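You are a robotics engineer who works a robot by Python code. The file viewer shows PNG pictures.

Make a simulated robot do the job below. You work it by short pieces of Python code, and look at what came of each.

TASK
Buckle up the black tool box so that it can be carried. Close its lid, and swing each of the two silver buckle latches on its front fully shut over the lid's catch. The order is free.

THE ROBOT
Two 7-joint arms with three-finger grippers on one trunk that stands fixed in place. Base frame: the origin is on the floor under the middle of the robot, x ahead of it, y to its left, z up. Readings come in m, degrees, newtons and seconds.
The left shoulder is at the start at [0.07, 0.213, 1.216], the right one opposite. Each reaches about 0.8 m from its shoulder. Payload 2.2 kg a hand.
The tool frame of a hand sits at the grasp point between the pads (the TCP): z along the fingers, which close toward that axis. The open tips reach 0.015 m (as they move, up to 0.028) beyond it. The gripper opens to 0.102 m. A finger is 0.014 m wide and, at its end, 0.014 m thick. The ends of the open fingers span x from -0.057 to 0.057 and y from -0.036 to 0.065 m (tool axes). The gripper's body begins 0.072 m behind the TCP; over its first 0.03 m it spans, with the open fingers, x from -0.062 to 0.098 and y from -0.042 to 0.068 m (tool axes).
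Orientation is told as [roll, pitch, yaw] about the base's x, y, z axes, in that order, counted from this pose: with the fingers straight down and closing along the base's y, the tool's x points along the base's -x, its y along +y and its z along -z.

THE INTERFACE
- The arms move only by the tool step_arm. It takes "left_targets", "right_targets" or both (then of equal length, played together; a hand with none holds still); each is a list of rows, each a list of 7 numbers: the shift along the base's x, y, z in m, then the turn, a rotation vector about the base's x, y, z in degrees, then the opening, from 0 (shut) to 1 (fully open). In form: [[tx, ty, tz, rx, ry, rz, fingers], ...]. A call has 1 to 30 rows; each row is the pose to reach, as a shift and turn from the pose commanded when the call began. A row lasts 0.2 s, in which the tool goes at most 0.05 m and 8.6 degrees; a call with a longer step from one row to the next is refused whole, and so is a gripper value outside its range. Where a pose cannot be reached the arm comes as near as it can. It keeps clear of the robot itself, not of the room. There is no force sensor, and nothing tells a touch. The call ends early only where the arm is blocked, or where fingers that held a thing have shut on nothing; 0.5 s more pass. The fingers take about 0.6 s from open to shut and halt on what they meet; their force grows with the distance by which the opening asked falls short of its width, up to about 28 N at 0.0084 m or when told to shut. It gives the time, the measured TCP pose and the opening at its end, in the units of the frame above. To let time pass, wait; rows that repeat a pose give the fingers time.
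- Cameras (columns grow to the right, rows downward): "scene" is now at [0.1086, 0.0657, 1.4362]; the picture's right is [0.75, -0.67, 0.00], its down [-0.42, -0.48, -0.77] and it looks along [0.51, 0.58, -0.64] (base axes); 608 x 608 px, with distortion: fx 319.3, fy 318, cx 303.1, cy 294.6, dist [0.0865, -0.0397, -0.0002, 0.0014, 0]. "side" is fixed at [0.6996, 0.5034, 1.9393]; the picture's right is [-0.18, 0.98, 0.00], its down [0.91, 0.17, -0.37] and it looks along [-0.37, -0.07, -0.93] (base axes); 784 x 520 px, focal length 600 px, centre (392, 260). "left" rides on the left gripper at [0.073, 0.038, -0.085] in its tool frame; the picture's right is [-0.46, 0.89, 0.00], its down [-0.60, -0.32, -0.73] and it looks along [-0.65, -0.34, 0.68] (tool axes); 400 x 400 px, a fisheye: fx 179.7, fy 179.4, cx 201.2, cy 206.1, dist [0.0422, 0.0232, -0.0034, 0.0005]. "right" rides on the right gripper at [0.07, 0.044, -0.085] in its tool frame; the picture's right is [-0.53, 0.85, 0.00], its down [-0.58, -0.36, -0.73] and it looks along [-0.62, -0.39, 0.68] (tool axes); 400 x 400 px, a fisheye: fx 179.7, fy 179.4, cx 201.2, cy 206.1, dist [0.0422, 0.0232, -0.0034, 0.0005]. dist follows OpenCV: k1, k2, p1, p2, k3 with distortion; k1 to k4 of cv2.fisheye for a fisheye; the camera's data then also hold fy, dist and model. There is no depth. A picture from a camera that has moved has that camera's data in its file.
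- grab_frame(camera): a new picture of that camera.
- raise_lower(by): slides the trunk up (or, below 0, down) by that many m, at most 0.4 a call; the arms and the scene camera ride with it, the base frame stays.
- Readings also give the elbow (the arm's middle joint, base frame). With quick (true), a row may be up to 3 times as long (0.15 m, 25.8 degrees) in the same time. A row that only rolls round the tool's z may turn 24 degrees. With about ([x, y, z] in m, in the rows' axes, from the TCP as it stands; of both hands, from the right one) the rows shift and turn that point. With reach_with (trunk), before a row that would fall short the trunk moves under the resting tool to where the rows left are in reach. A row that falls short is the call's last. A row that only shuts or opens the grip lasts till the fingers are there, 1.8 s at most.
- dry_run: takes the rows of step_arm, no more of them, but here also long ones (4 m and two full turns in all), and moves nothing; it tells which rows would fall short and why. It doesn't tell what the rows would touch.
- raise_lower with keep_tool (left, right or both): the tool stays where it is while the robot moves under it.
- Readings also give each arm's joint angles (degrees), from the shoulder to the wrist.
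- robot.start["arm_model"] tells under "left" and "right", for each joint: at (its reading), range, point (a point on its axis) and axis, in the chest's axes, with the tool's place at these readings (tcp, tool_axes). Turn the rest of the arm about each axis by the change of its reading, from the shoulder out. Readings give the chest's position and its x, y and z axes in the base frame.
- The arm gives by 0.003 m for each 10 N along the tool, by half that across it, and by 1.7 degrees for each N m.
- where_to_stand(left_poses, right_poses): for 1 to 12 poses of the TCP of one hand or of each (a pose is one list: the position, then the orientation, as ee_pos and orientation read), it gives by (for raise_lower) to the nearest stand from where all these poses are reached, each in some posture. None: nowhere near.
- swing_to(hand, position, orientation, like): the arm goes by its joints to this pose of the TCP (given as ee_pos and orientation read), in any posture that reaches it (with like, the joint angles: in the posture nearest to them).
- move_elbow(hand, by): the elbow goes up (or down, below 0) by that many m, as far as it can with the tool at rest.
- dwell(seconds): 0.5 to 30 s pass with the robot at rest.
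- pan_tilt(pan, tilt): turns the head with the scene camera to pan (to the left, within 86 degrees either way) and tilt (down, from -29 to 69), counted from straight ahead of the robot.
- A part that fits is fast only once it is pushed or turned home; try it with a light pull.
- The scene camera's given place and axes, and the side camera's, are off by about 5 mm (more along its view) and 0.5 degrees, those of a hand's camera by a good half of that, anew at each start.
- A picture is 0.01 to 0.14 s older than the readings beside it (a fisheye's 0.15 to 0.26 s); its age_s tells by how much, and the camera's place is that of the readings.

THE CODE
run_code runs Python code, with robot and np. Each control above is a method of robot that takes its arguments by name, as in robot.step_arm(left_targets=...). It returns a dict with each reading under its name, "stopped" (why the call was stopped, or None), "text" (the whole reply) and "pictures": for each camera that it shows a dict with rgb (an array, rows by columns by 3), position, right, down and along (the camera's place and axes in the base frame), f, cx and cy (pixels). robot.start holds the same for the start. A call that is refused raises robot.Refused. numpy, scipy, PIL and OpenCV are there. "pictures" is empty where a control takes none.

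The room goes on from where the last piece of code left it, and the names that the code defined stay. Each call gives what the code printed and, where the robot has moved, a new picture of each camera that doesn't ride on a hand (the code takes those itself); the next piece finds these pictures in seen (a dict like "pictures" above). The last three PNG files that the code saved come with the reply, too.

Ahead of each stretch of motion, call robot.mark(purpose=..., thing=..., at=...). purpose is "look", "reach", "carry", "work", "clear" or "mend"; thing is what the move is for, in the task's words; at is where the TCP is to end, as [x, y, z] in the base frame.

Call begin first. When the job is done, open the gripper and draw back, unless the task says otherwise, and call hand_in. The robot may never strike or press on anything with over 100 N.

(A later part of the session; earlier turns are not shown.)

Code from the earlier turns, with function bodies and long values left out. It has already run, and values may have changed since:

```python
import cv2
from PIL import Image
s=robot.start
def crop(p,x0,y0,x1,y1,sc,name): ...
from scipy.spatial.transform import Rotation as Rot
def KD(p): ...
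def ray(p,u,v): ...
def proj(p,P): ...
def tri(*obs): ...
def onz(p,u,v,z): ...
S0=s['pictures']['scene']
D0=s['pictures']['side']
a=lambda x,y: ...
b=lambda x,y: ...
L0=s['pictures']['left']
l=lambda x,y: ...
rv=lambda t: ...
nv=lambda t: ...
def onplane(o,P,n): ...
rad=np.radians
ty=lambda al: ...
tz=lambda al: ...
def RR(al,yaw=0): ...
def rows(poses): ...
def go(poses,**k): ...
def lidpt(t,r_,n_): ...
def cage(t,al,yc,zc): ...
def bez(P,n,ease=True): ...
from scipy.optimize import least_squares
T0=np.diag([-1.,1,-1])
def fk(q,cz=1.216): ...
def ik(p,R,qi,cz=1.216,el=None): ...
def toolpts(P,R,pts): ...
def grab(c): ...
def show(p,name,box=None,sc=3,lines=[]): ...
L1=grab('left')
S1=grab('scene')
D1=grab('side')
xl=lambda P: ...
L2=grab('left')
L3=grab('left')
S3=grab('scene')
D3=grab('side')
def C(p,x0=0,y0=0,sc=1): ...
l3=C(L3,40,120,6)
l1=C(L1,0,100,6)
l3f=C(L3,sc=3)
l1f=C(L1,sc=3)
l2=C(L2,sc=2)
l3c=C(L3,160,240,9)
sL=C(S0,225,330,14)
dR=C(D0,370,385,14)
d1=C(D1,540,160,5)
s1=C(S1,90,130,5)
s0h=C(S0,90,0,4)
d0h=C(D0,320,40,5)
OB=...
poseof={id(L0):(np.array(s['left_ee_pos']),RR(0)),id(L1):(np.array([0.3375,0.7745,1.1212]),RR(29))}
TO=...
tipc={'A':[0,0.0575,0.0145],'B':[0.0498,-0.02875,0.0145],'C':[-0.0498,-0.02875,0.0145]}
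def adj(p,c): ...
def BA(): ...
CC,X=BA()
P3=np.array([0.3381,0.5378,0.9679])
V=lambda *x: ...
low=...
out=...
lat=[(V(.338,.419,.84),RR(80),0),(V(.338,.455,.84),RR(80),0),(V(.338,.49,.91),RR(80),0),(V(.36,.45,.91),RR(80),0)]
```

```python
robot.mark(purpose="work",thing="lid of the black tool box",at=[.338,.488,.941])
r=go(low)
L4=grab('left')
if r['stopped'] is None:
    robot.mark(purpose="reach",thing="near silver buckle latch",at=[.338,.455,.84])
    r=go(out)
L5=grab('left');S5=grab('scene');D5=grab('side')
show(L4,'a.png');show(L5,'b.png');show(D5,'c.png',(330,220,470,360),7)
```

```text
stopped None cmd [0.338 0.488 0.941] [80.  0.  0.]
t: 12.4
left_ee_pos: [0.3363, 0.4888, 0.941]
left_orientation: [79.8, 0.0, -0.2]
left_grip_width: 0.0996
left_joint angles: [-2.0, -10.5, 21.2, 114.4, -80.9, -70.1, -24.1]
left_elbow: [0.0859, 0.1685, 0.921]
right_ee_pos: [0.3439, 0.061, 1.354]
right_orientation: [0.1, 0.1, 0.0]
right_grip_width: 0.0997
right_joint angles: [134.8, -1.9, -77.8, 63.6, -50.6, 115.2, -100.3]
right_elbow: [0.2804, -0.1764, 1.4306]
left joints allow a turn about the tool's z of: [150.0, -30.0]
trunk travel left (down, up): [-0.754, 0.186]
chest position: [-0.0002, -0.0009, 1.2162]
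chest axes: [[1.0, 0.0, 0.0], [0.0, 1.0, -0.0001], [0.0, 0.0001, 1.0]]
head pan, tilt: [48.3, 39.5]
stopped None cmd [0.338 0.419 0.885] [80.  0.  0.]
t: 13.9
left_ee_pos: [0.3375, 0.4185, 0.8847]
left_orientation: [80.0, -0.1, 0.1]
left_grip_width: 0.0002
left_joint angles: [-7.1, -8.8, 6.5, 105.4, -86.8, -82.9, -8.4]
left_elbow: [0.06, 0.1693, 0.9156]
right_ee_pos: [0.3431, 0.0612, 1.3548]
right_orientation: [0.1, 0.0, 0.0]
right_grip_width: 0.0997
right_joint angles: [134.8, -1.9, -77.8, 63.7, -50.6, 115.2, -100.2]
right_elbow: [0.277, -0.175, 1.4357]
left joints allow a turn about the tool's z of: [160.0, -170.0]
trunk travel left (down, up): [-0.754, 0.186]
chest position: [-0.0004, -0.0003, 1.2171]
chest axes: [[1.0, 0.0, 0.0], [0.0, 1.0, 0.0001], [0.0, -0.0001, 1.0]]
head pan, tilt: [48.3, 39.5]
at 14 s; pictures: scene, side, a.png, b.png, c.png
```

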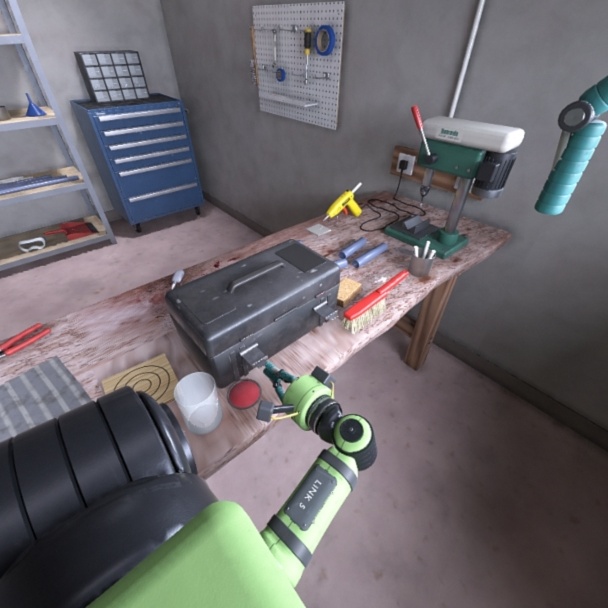

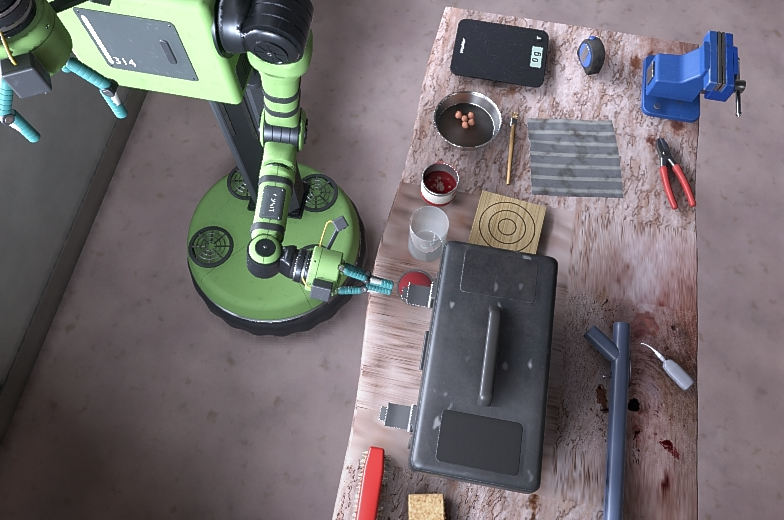

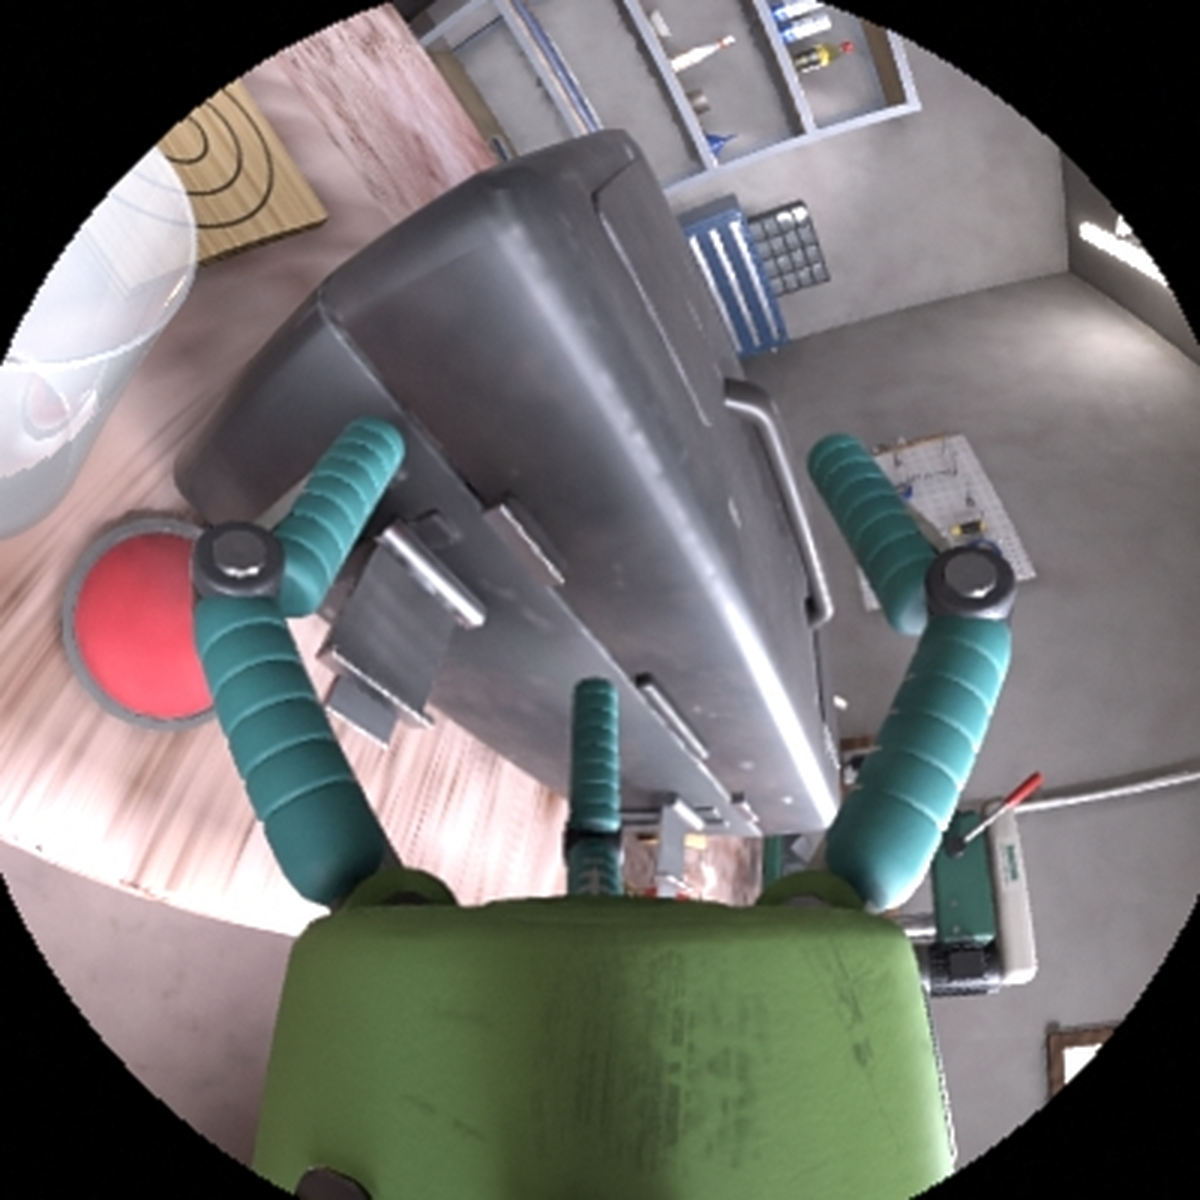

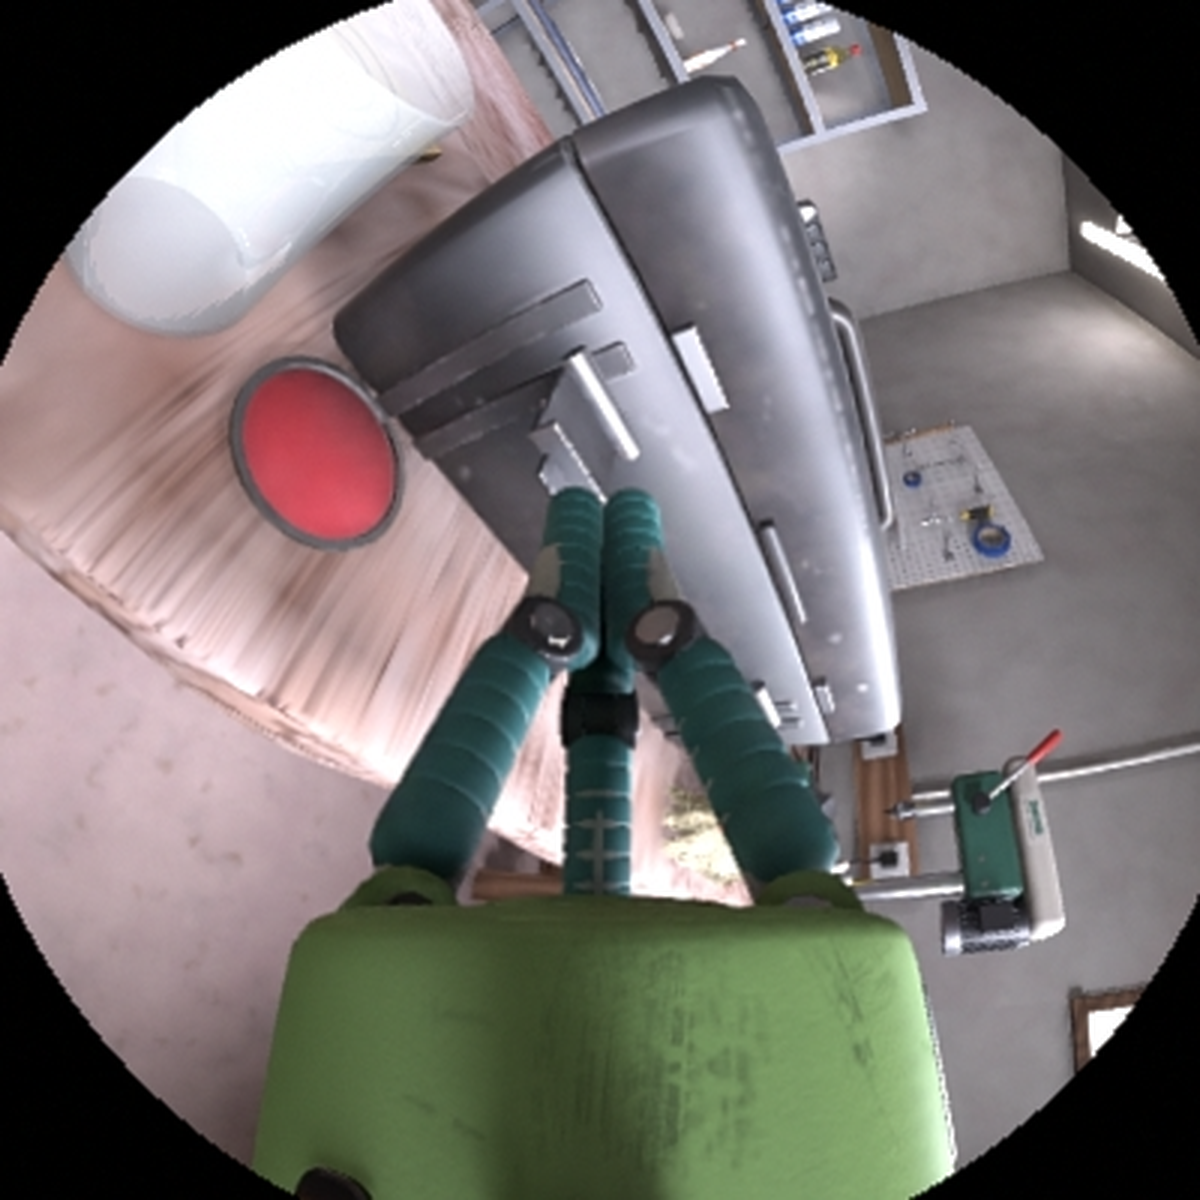

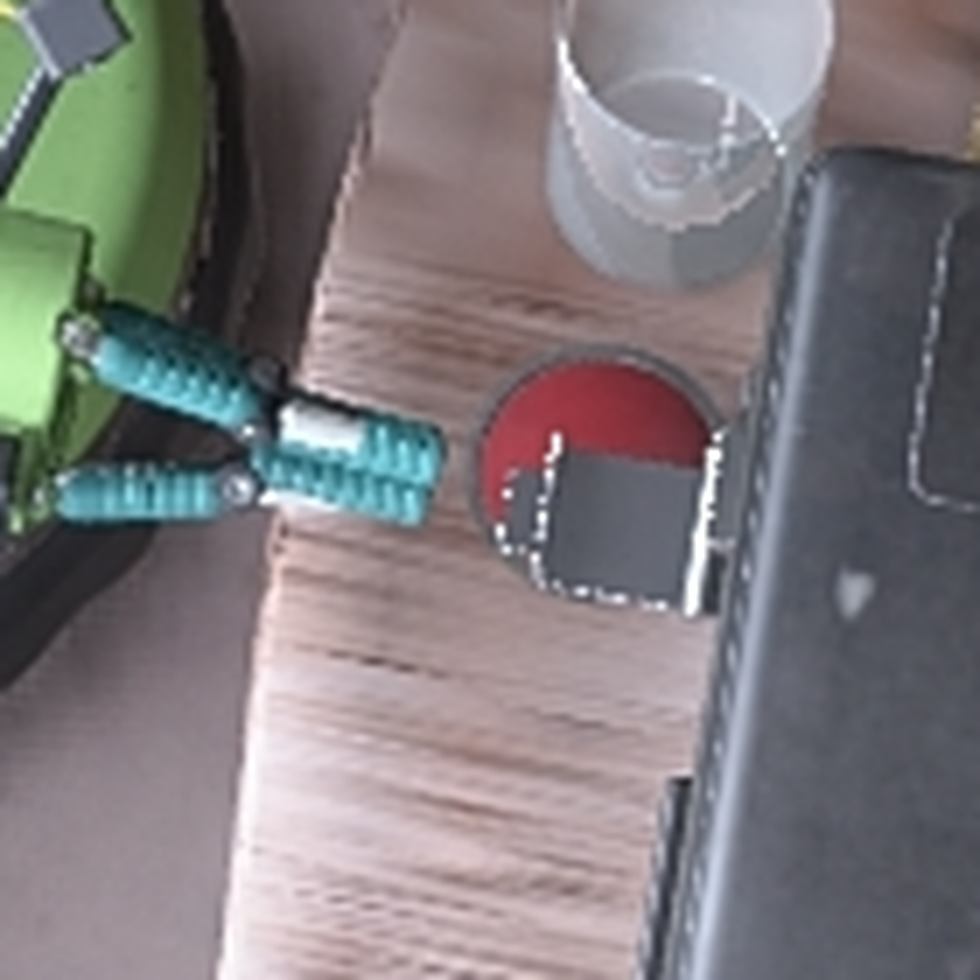

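```python
for p in (L4,L5):p['k']=0
S5['k']=1;D5['k']=2
show(L4,'a.png',(100,155,200,255),10);show(L5,'b.png',(165,100,255,190),11)
```

```text
at 14 s; pictures: a.png, b.png
```

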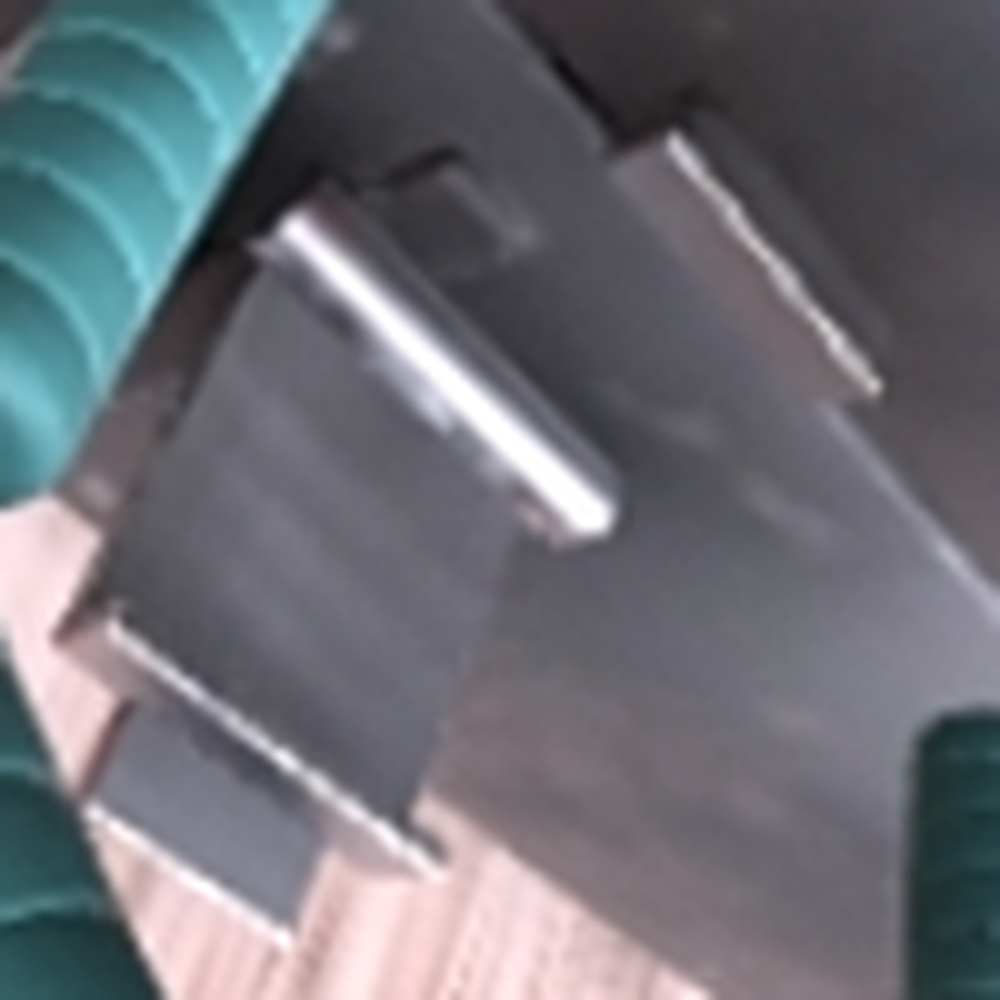

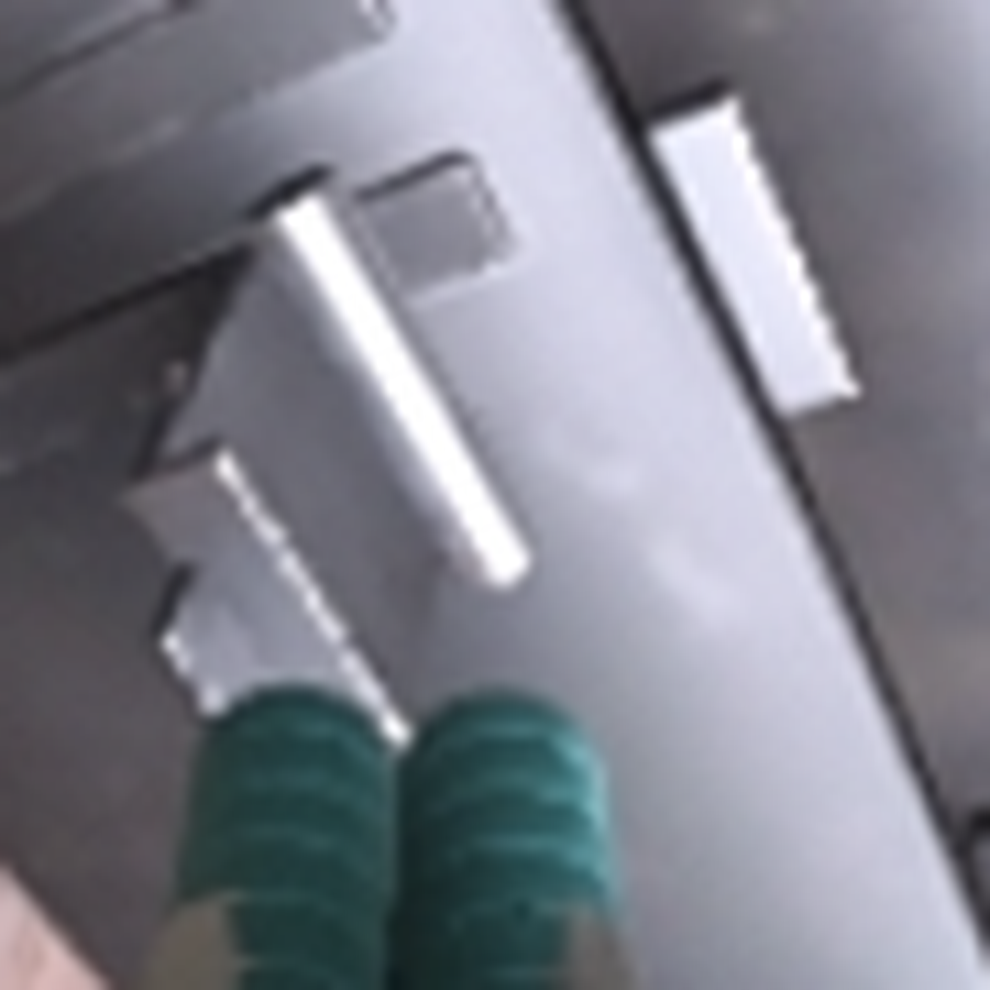

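```python
l4=C(L4,100,155,10);l5=C(L5,165,100,11);l4f=C(L4,sc=3);l5f=C(L5,sc=3);d5=C(D5,330,220,7)
OB['hL0']+=[l4(290,205),l5(290,195)];OB['hL1']+=[l4(585,515),l5(500,568)]
OB['tabL0']+=[l4(88,808),l5(165,635)];OB['hookL0']=[sL(365,483),l3(192,792),l4(113,622),l5(222,457)]
OB['hookL1']=[sL(575,350),l4(442,868),l5(405,745)]
OB['plateL0']=[l4(55,638),l5(124,496),l3(178,800)]
OB['c0']=[l4(670,135),l5(735,98)];OB['c1']=[l4(878,390),l5(860,392)];OB['c0b']=[l4(610,165),l5(648,133)]
OB['bd1']+=[l4f(328,218)];OB['red']+=[l5f(317,453)]
CC,X=BA()
print('closed tip A',tri((adj(L5,CC[0]),*l5(500,690)[1:]),(adj(D5,CC[2]),*d5(443,455)[1:])), toolpts(V(0.3375,0.4185,0.8847),RR(80),[0,.008,.028]))
```

```text
rms 1.6273332754450403 0.0006809142904244823
[[ 0.0009  0.0008 -0.002   0.0079 -0.0062  0.0029]
 [-0.0028  0.0073  0.0097 -0.0071 -0.0003  0.0088]
 [ 0.0025 -0.0039  0.0071  0.0111 -0.0031  0.0029]]
FL [0.2557 0.5306 0.8953]
BL [0.2564 0.7285 0.8993]
FR [0.6499 0.5301 0.8977]
bd1 [0.208  0.7117 0.7862]
bd2 [0.1938 0.5719 0.7843]
bdc [0.1309 0.6486 0.784 ]
red [0.2953 0.4838 0.7711]
hL1 [0.366  0.521  0.8643]
hL0 [0.318  0.5191 0.8658]
hR0 [0.5423 0.5175 0.87  ]
hR1 [0.5886 0.5183 0.8725]
tabL0 [0.3298 0.4645 0.8589]
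hookL0 [0.3221 0.4754 0.866 ]
catL0 [0.3229 0.7957 1.1071]
catL1 [0.3564 0.7956 1.1081]
hookL1 [0.3571 0.4714 0.8734]
plateL0 [0.3222 0.4754 0.8563]
c0 [0.3254 0.5183 0.908 ]
c1 [0.3588 0.5187 0.9082]
c0b [0.3273 0.5208 0.8988]
closed tip A (array([0.3369, 0.4458, 0.8881]), [0.0035, 0.0035]) [[0.3375     0.4474638  0.88771631]]
at 14 s; pictures: none, as the robot has not moved
```

```python
L5b=grab('left');print(L5b['position'],L5['position'],np.abs(L5b['rgb'].astype(int)-L5['rgb']).mean())
def BA(pics):
    names=list(OB);X0=np.array([tri(*OB[n])[0] for n in names]);ix={id(p):i for i,p in enumerate(pics)};n=len(pics)
    sg=np.array([[.003]*3+[.006]*3,[.005,.005,.008]+[.009]*3,[.005,.005,.008]+[.009]*3]+[[.001]*3+[.003]*3]*n)
    m=6*(3+n)
    def f(v,pr=False):
        c=v[:m].reshape(-1,6);X=v[m+1:].reshape(-1,3);e=[(c/sg).ravel(),[v[m]/.002]];cache={}
        def A(p):
            if id(p) not in cache: cache[id(p)]=adj(p,c[p['k']]+(c[3+ix[id(p)]] if id(p) in ix else 0))
            return cache[id(p)]
        for nm,x in zip(names,X):
            ee=[(proj(A(p),x)[0]-[u,w])/0.6 for p,u,w in OB[nm]];e+=ee
            if pr:print(nm,x.round(4),np.linalg.norm(ee,axis=1).round(1))
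        for nm in TO:
            for p,u,w in TO[nm]: e.append((proj(adj(p,c[p['k']]),toolpts(*poseof[id(p)],np.array(tipc[nm])+[0,0,v[m]]))[0]-[u,w])/1.2)
        return np.concatenate(e)
    r=least_squares(f,np.r_[np.zeros(m+1),X0.ravel()],loss='soft_l1',x_scale=0.01,max_nfev=25)
    print('rms',np.sqrt((r.fun**2).mean()));print(r.x[:m].reshape(-1,6).round(4));f(r.x,True)
    return r.x[:m].reshape(-1,6),dict(zip(names,r.x[m+1:].reshape(-1,3)))
CC,X=BA([L0,L1,L2,L3,L4,L5])
```

```text
[0.2645 0.3419 0.9352] [0.2645 0.3419 0.9352] 2.9769270833333334
rms 0.9600150328469657
[[ 0.0014  0.0011 -0.0009  0.0036 -0.0025  0.0053]
 [-0.002   0.008   0.0095 -0.0074  0.0026  0.0078]
 [ 0.0037 -0.0013  0.006   0.0072 -0.002   0.0048]
 [ 0.      0.0003  0.      0.0005 -0.0004 -0.0005]
 [ 0.0002 -0.0016 -0.0005  0.001  -0.0013  0.0011]
 [ 0.0002  0.0008  0.      0.0002 -0.      0.0001]
 [ 0.0002  0.001  -0.0008 -0.0007  0.0036  0.0007]
 [-0.0027 -0.0028  0.0007  0.0004  0.0006 -0.0006]
 [ 0.0001 -0.0024 -0.0004 -0.0014 -0.0016  0.0007]]
FL [0.2553 0.5301 0.8943] [0.6 1.4 1.6 0.8 0.6]
BL [0.2549 0.7287 0.8992] [0.6 1.2 1.3 0.9]
FR [0.6485 0.5309 0.8966] [1.6 0.3 1.  1.8]
bd1 [0.2058 0.7117 0.7846] [0.5 0.3 0.7 0.4 1.2]
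bd2 [0.1921 0.5712 0.7816] [1.8 0.3 0.3 0.7]
bdc [0.1291 0.6485 0.7847] [0.3 0.7 0.3]
red [0.2936 0.4826 0.7756] [0.7 0.4 0.5 0.7 1. ]
hL1 [0.3624 0.5199 0.8661] [0.4 1.4 2.2 0.5 0.3]
hL0 [0.3152 0.5193 0.8667] [0.2 1.2 0.7 0.4]
hR0 [0.5406 0.5177 0.87  ] [0.1 0.1]
hR1 [0.587  0.5187 0.8718] [1.9 0.2 1.4]
tabL0 [0.3272 0.4641 0.8611] [1.2 0.7 0.7 0.8 0.2]
hookL0 [0.3189 0.4755 0.8677] [0.6 3.8 0.5 1.7]
catL0 [0.3218 0.7959 1.1087] [0.4 0.9 1.5 0.4]
catL1 [0.3546 0.796  1.1091] [1.1 0.5 0.3 0.3]
hookL1 [0.3577 0.4758 0.8678] [0.3 2.  9.1]
plateL0 [0.3193 0.4753 0.8586] [0.2 0.6 0.4]
c0 [0.3214 0.5168 0.909 ] [0.5 0.6]
c1 [0.3539 0.5177 0.9088] [0.5 0.7]
c0b [0.323  0.5191 0.9002] [0.3 0.4]
at 14 s; pictures: none, as the robot has not moved
```

```python
def tcp_of(c,R): return np.array(c)-R.apply(T0@V(0,0.008,0.021))
def arc(h,be,rho=0.035,off=0.011):
    t=rad(be);return h+rho*V(0,-np.sin(t),np.cos(t))+off*V(0,-np.cos(t),-np.sin(t))
hL=V(.3385,.5185,.868);R8=RR(80)
under=[(V(.338,.419,.870),R8,0),(V(.338,.421,.852),R8,0),(V(.338,.429,.839),R8,0),(V(.3385,.444,.835),R8,0),(V(.3385,.458,.837),R8,0)]
up=[(tcp_of(arc(hL,be),R8),R8,0) for be in (104,92,79,66,53,41,30,21,14,8,3,-1)]
for p,_,_ in up:print(p.round(4))
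robot.mark(purpose="reach",thing="near silver buckle latch",at=[.3385,.458,.837])
r=go(under)
if r['stopped'] is None:
    robot.mark(purpose="work",thing="near silver buckle latch",at=[float(x) for x in up[-1][0]])
    r=go(up)
S6=grab('scene');D6=grab('side');L6=grab('left')
show(L6,'a.png');show(S6,'b.png',(200,310,300,410),10);show(D6,'c.png',(360,220,500,360),7)
```

```text
[0.3385 0.4651 0.8446]
[0.3385 0.4618 0.8516]
[0.3385 0.46   0.8596]
[0.3385 0.46   0.868 ]
[0.3385 0.4619 0.876 ]
[0.3385 0.4652 0.883 ]
[0.3385 0.4694 0.8886]
[0.3385 0.4736 0.8925]
[0.3385 0.4773 0.8951]
[0.3385 0.4807 0.8969]
[0.3385 0.4836 0.8981]
[0.3385 0.486  0.899 ]
stopped None cmd [0.3385 0.458  0.837 ] [80.  0.  0.]
t: 15.5
left_ee_pos: [0.3384, 0.4556, 0.8366]
left_orientation: [79.8, 0.0, 0.3]
left_grip_width: 0.0002
left_joint angles: [-6.0, -4.5, 10.7, 94.7, -83.3, -78.9, 0.3]
left_elbow: [0.065, 0.1943, 0.9146]
right_ee_pos: [0.3431, 0.0611, 1.3549]
right_orientation: [0.1, 0.1, 0.0]
right_grip_width: 0.0997
right_joint angles: [134.8, -1.9, -77.8, 63.7, -50.6, 115.2, -100.2]
right_elbow: [0.277, -0.175, 1.4357]
left joints allow a turn about the tool's z of: [190.0, -170.0]
trunk travel left (down, up): [-0.754, 0.186]
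chest position: [-0.0004, -0.0003, 1.2171]
chest axes: [[1.0, 0.0, 0.0], [0.0, 1.0, 0.0001], [0.0, -0.0001, 1.0]]
head pan, tilt: [48.3, 39.5]
stopped None cmd [0.3385 0.486  0.899 ] [80.  0.  0.]
t: 18.4
left_ee_pos: [0.3393, 0.4836, 0.8985]
left_orientation: [79.7, 0.0, 0.2]
left_grip_width: 0.0002
left_joint angles: [-5.6, -2.7, 13.9, 106.6, -78.3, -78.0, -13.1]
left_elbow: [0.0712, 0.2055, 0.9112]
right_ee_pos: [0.3443, 0.0606, 1.3549]
right_orientation: [0.2, 0.1, 0.0]
right_grip_width: 0.0997
right_joint angles: [134.8, -1.9, -77.8, 63.7, -50.6, 115.2, -100.2]
right_elbow: [0.277, -0.175, 1.4357]
left joints allow a turn about the tool's z of: [170.0, -180.0]
trunk travel left (down, up): [-0.754, 0.186]
chest position: [-0.0004, -0.0013, 1.217]
chest axes: [[1.0, 0.0, -0.0002], [0.0, 1.0, 0.0007], [0.0002, -0.0007, 1.0]]
head pan, tilt: [48.3, 39.5]
at 18 s; pictures: scene, side, a.png, b.png, c.png
```

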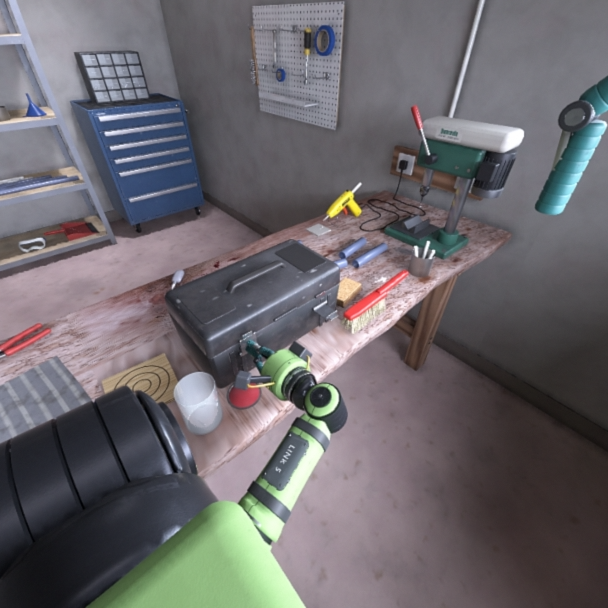

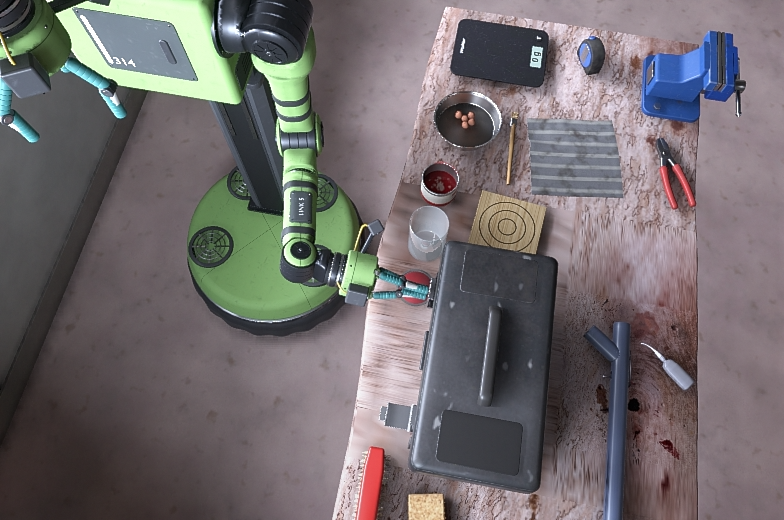

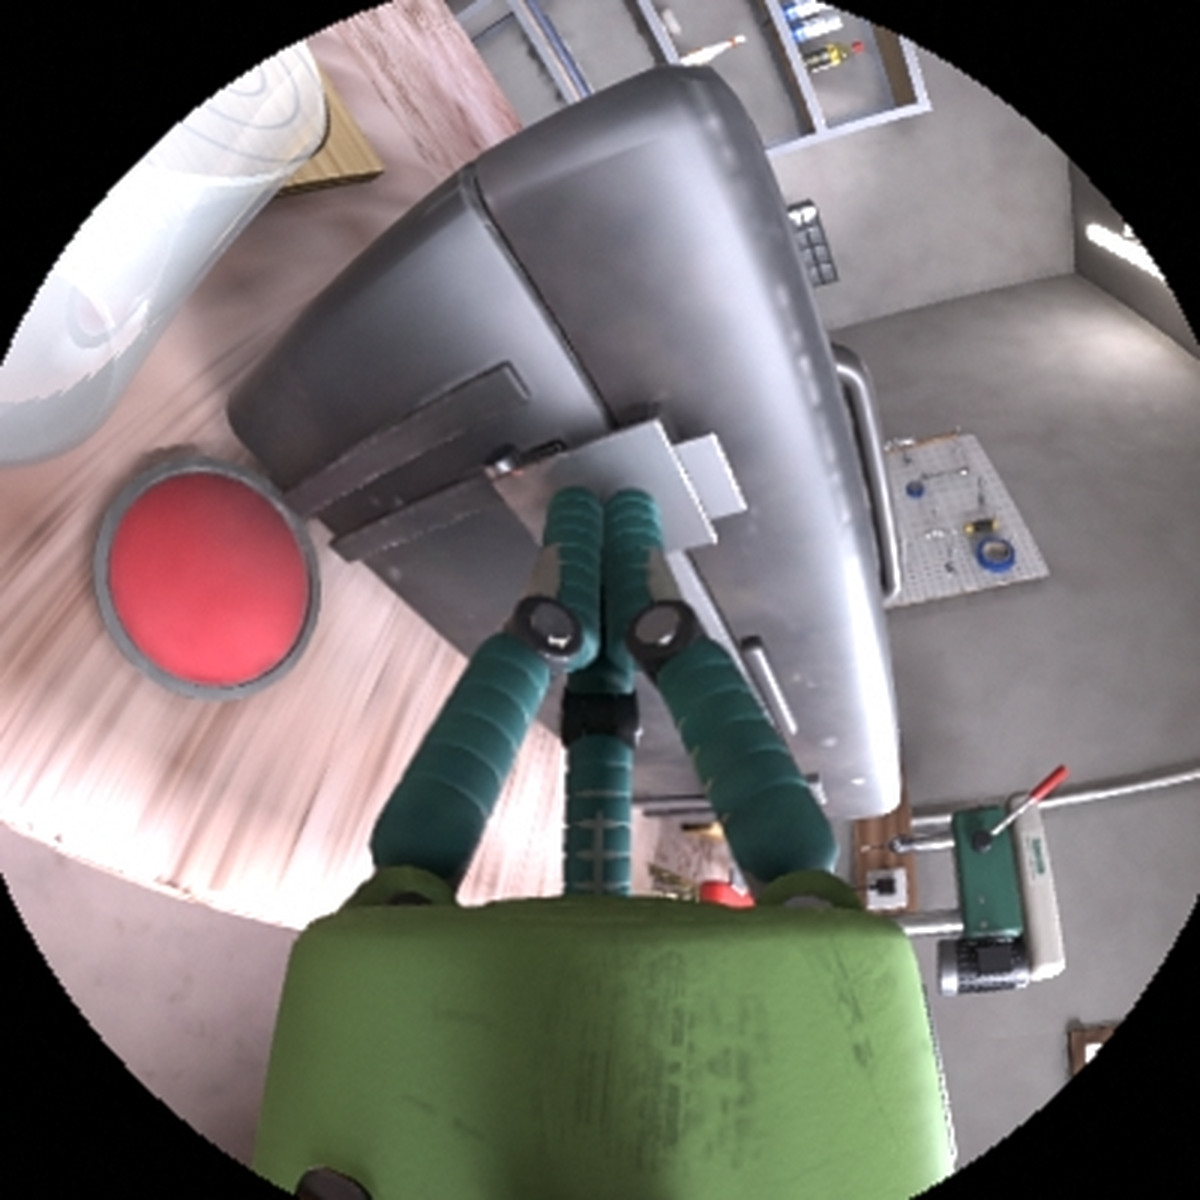

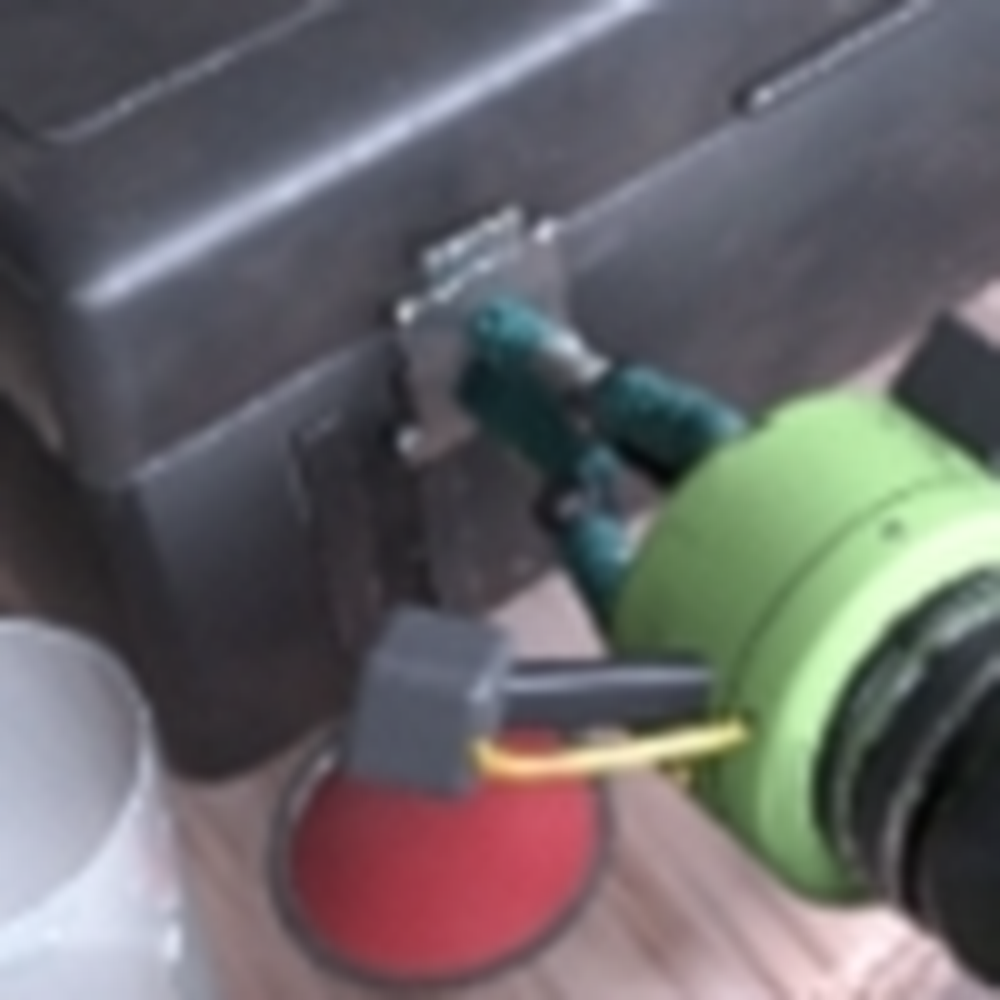

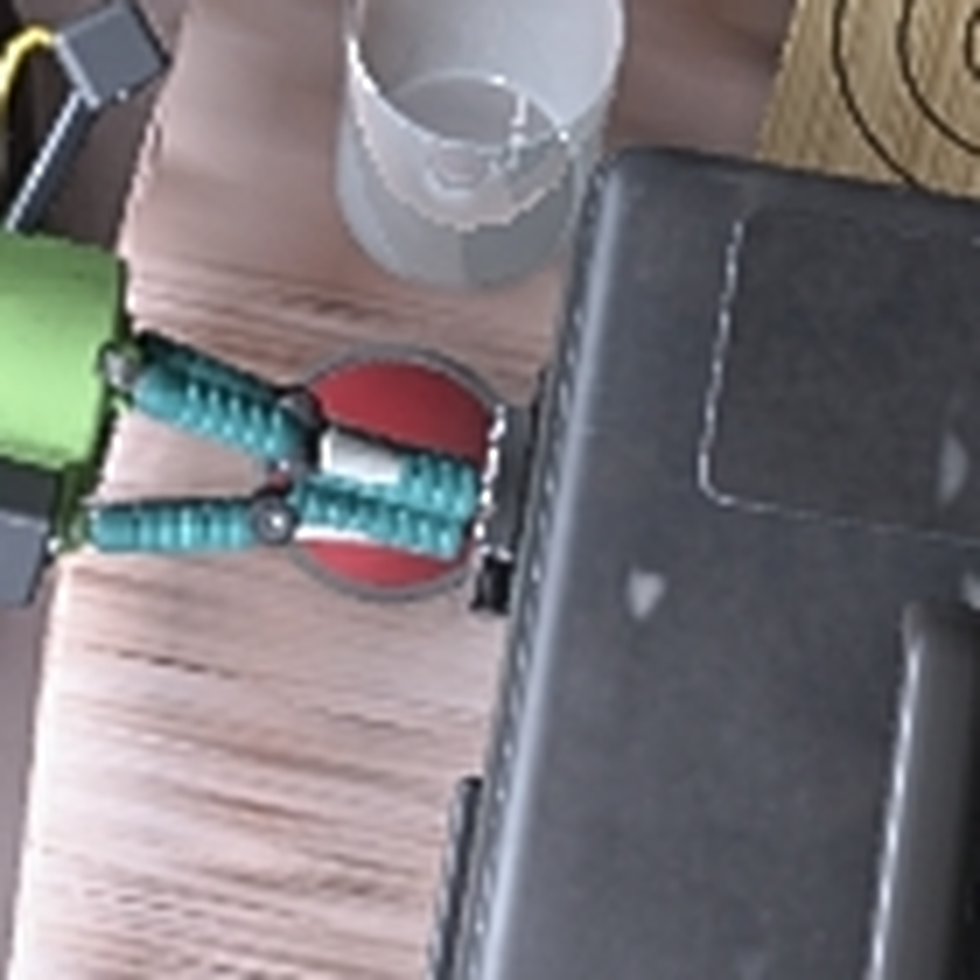

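```python
def showg(p,name,box,sc,g=0.6):
    q=dict(p);q['rgb']=(255*(p['rgb']/255.)**g).astype(np.uint8);show(q,name,box,sc)
def avg(c,n=6):
    ps=[grab(c) for _ in range(n)];q=dict(ps[-1]);q['rgb']=np.mean([p['rgb'] for p in ps],0).astype(np.uint8);return q
showg(L6,'a.png',(150,115,260,195),10)
A6=adj(L6,CC[0]);k=C(A6,sc=3)
for n,q,x in [('top0',(659,420),.319),('top1',(717,541),.358),('bot0',(492,484),.319),('tab0',(714,433),.327),('tab1',(747,508),.350),('hinge',(505,461),.3155)]:
    print(n,onplane(k(*q),V(x,0,0),V(1,0,0)).round(4))
```

```text
top0 [0.319  0.512  0.9173]
top1 [0.358  0.5121 0.9171]
bot0 [0.319  0.5104 0.8705]
tab0 [0.327  0.5131 0.9273]
tab1 [0.35   0.5125 0.9278]
hinge [0.3155 0.5129 0.8764]
at 18 s; pictures: a.png
```

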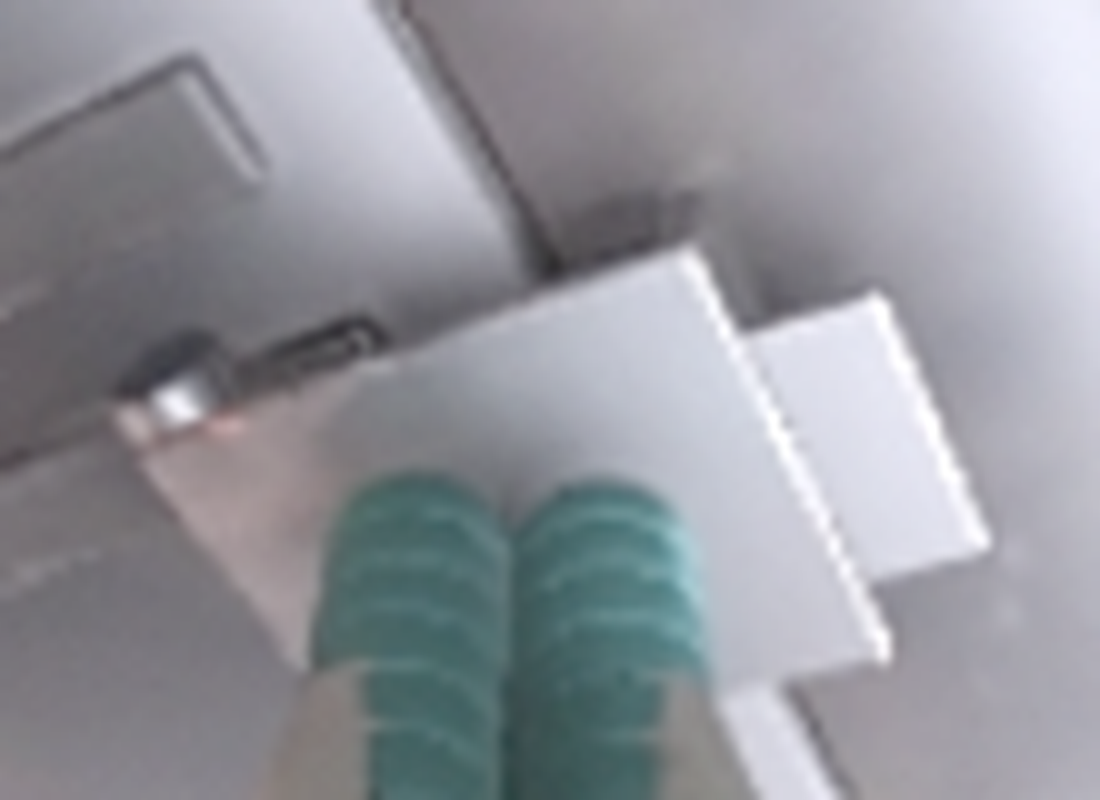

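```python
D6a=avg('side',4);S6a=avg('scene',4);L6a=avg('left',3)
robot.mark(purpose="work",thing="near silver buckle latch",at=[.3385,.4885,.899])
r=go([(V(.3385,.4885,.899),R8,0)])
D7=avg('side',4);S7=avg('scene',4);L7=avg('left',3)
def pair(p,q,box,sc,name,g=0.6):
    x0,y0,x1,y1=box
    im=np.hstack([z['rgb'][y0:y1,x0:x1] for z in (p,q)]);im=(255*(im/255.)**g).astype(np.uint8)
    Image.fromarray(im).resize((im.shape[1]*sc,im.shape[0]*sc),Image.LANCZOS).save(name)
def shift(p,q,box):
    x0,y0,x1,y1=box;G=[cv2.cvtColor(z['rgb'][y0:y1,x0:x1],cv2.COLOR_RGB2GRAY).astype(np.float32) for z in (p,q)]
    W=np.eye(2,3,dtype=np.float32);return cv2.findTransformECC(G[0],G[1],W,cv2.MOTION_TRANSLATION)[1][:,2].round(2)
print('box side',shift(D5,D6a,(450,255,545,330)),shift(D6a,D7,(450,255,545,330)),'hand',shift(D6a,D7,(335,250,385,305)))
print('hand cam: tab',shift(L6a,L7,(222,138,255,178)),'rib',shift(L6a,L7,(140,112,182,142)))
pair(L6a,L7,(150,115,260,195),6,'a.png');pair(D6a,D7,(405,265,455,320),12,'b.png')
```

```text
stopped None cmd [0.3385 0.4885 0.899 ] [80.  0.  0.]
t: 19.0
left_ee_pos: [0.3375, 0.4871, 0.8992]
left_orientation: [79.9, -0.1, 0.1]
left_grip_width: 0.0002
left_joint angles: [-5.7, -2.5, 14.2, 106.7, -78.1, -77.8, -13.2]
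left_elbow: [0.065, 0.2072, 0.9136]
right_ee_pos: [0.3442, 0.0607, 1.355]
right_orientation: [0.2, 0.1, 0.0]
right_grip_width: 0.0997
right_joint angles: [134.8, -1.9, -77.8, 63.7, -50.6, 115.2, -100.2]
right_elbow: [0.277, -0.175, 1.4357]
left joints allow a turn about the tool's z of: [170.0, -180.0]
trunk travel left (down, up): [-0.754, 0.186]
chest position: [-0.0005, -0.0012, 1.2171]
chest axes: [[1.0, 0.0, -0.0001], [0.0, 1.0, 0.0007], [0.0001, -0.0007, 1.0]]
head pan, tilt: [48.3, 39.5]
box side [0.08 0.02] [1.32 0.09] hand [ 1.34 -0.46]
hand cam: tab [-0.89  0.31] rib [-0.58  0.3 ]
at 19 s; pictures: scene, side, a.png, b.png
```

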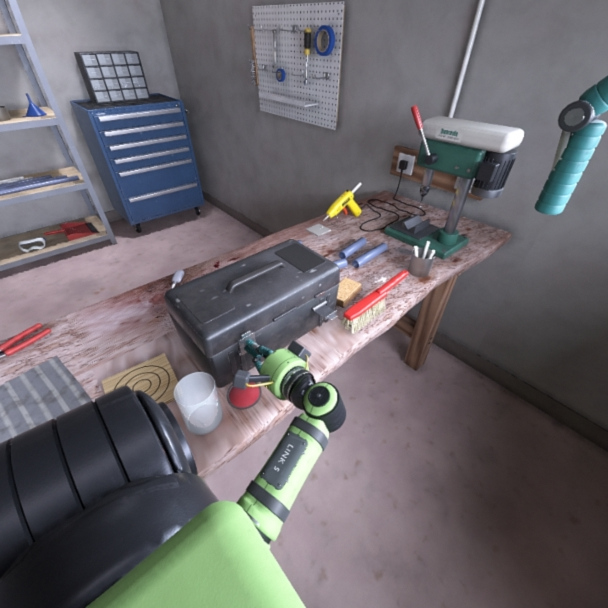

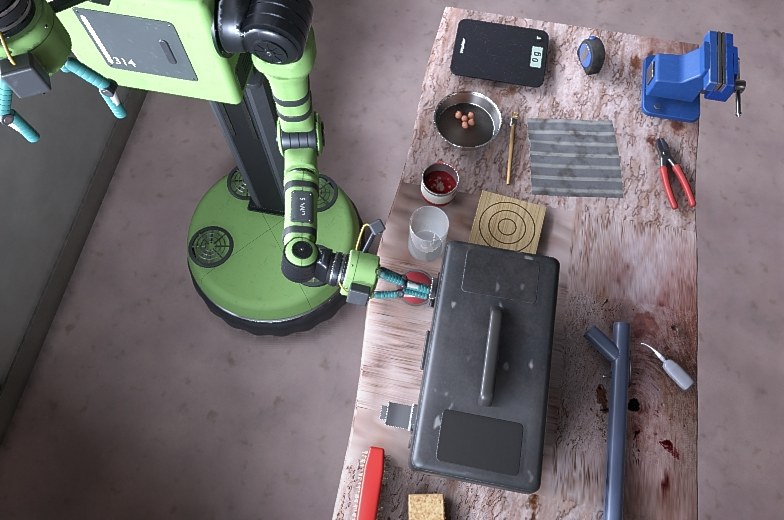

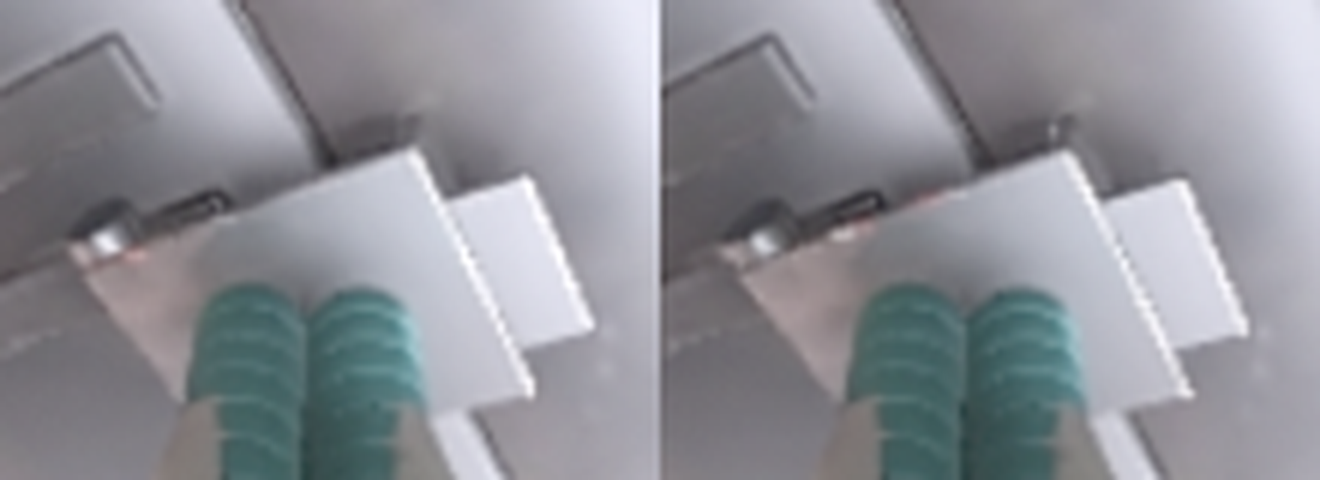

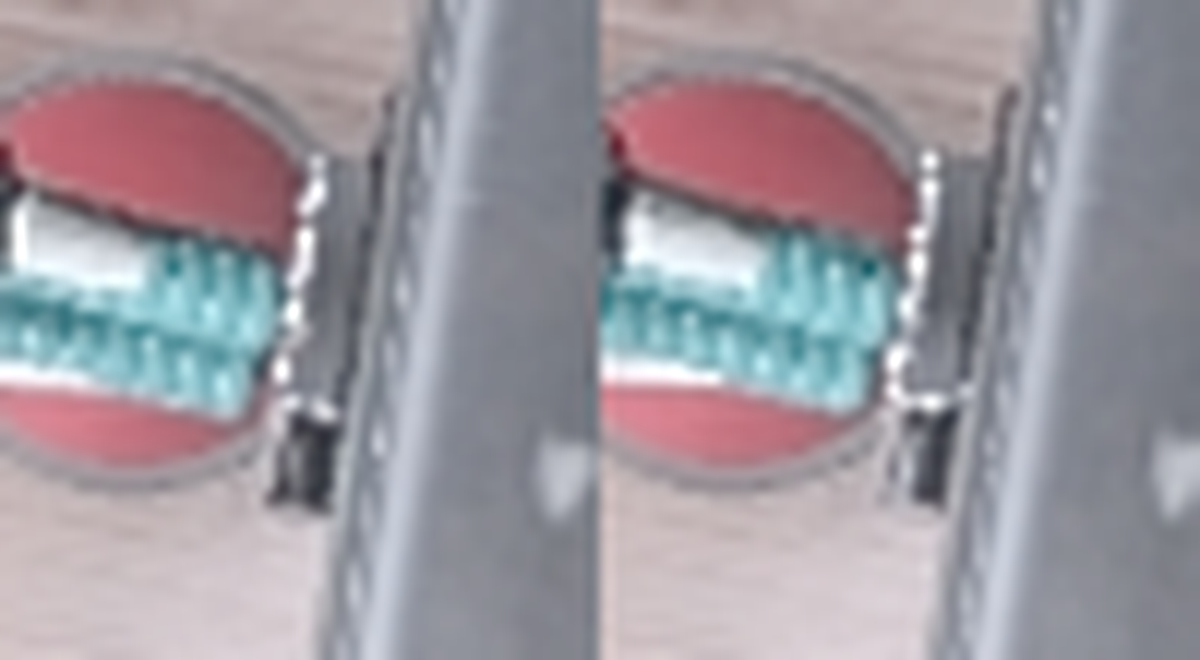

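```python
print('right end shift',shift(D5,D7,(378,398,470,470)))
hR=V(.563,.518,.869);R9=RR(80,-15)
e0=tcp_of(V(.563,.480,.8405),R9);print(e0)
tr=[(p,RR(80,-15*u),0) for u,p in bez([V(.340,.470,.897),V(.355,.435,.885),V(.42,.44,.835),V(.47,.452,.835),e0],11)]
back=[(V(.3385,.481,.899),R8,0),(V(.340,.470,.897),R8,0)]
upR=[(tcp_of(arc(hR,be),R9),R9,0) for be in (104,92,79,66,53,41,30,21,14,8,3,-1,-3)]
for p,_,_ in tr:print(p.round(3))
d=robot.dry_run(left_targets=rows(back+tr+upR))['text'];print(d)
if 'every row' in d:
    robot.mark(purpose="reach",thing="far silver buckle latch",at=[float(x) for x in e0])
    r=go(back+tr)
    S8=avg('scene',3);D8=avg('side',3);L8=grab('left')
    show(adj(L8,CC[0]),'a.png',lines=[hR+V(-.023,0,0),hR+V(.023,0,0)]);show(S8,'b.png',(220,270,370,390),7);show(D8,'c.png',(330,260,490,470),5)
```

```text
right end shift [ 0.51 -0.53]
[0.55728783 0.45868187 0.83626815]
[0.344 0.463 0.894]
[0.353 0.455 0.887]
[0.366 0.449 0.878]
[0.385 0.445 0.867]
[0.407 0.444 0.856]
[0.433 0.446 0.847]
[0.46  0.448 0.841]
[0.487 0.452 0.837]
[0.514 0.455 0.836]
[0.538 0.457 0.836]
[0.557 0.459 0.836]
every row is in reach
stopped None cmd [0.5573 0.4587 0.8363] [ 80.   0. -15.]
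t: 22.2
left_ee_pos: [0.5533, 0.4587, 0.8368]
left_orientation: [80.3, 0.0, -14.8]
left_grip_width: 0.0002
left_joint angles: [28.3, 2.9, 4.4, 48.4, -84.0, -68.5, 10.3]
left_elbow: [0.2381, 0.2313, 0.9639]
right_ee_pos: [0.3432, 0.0617, 1.3551]
right_orientation: [0.1, 0.0, 0.0]
right_grip_width: 0.0997
right_joint angles: [134.8, -1.9, -77.8, 63.7, -50.6, 115.2, -100.2]
right_elbow: [0.277, -0.175, 1.4357]
left joints allow a turn about the tool's z of: [180.0, -160.0]
trunk travel left (down, up): [-0.754, 0.186]
chest position: [-0.0006, -0.001, 1.2167]
chest axes: [[1.0, 0.0, 0.0002], [0.0, 1.0, 0.0], [-0.0002, 0.0, 1.0]]
head pan, tilt: [48.3, 39.5]
at 22 s; pictures: scene, side, a.png, b.png, c.png
```

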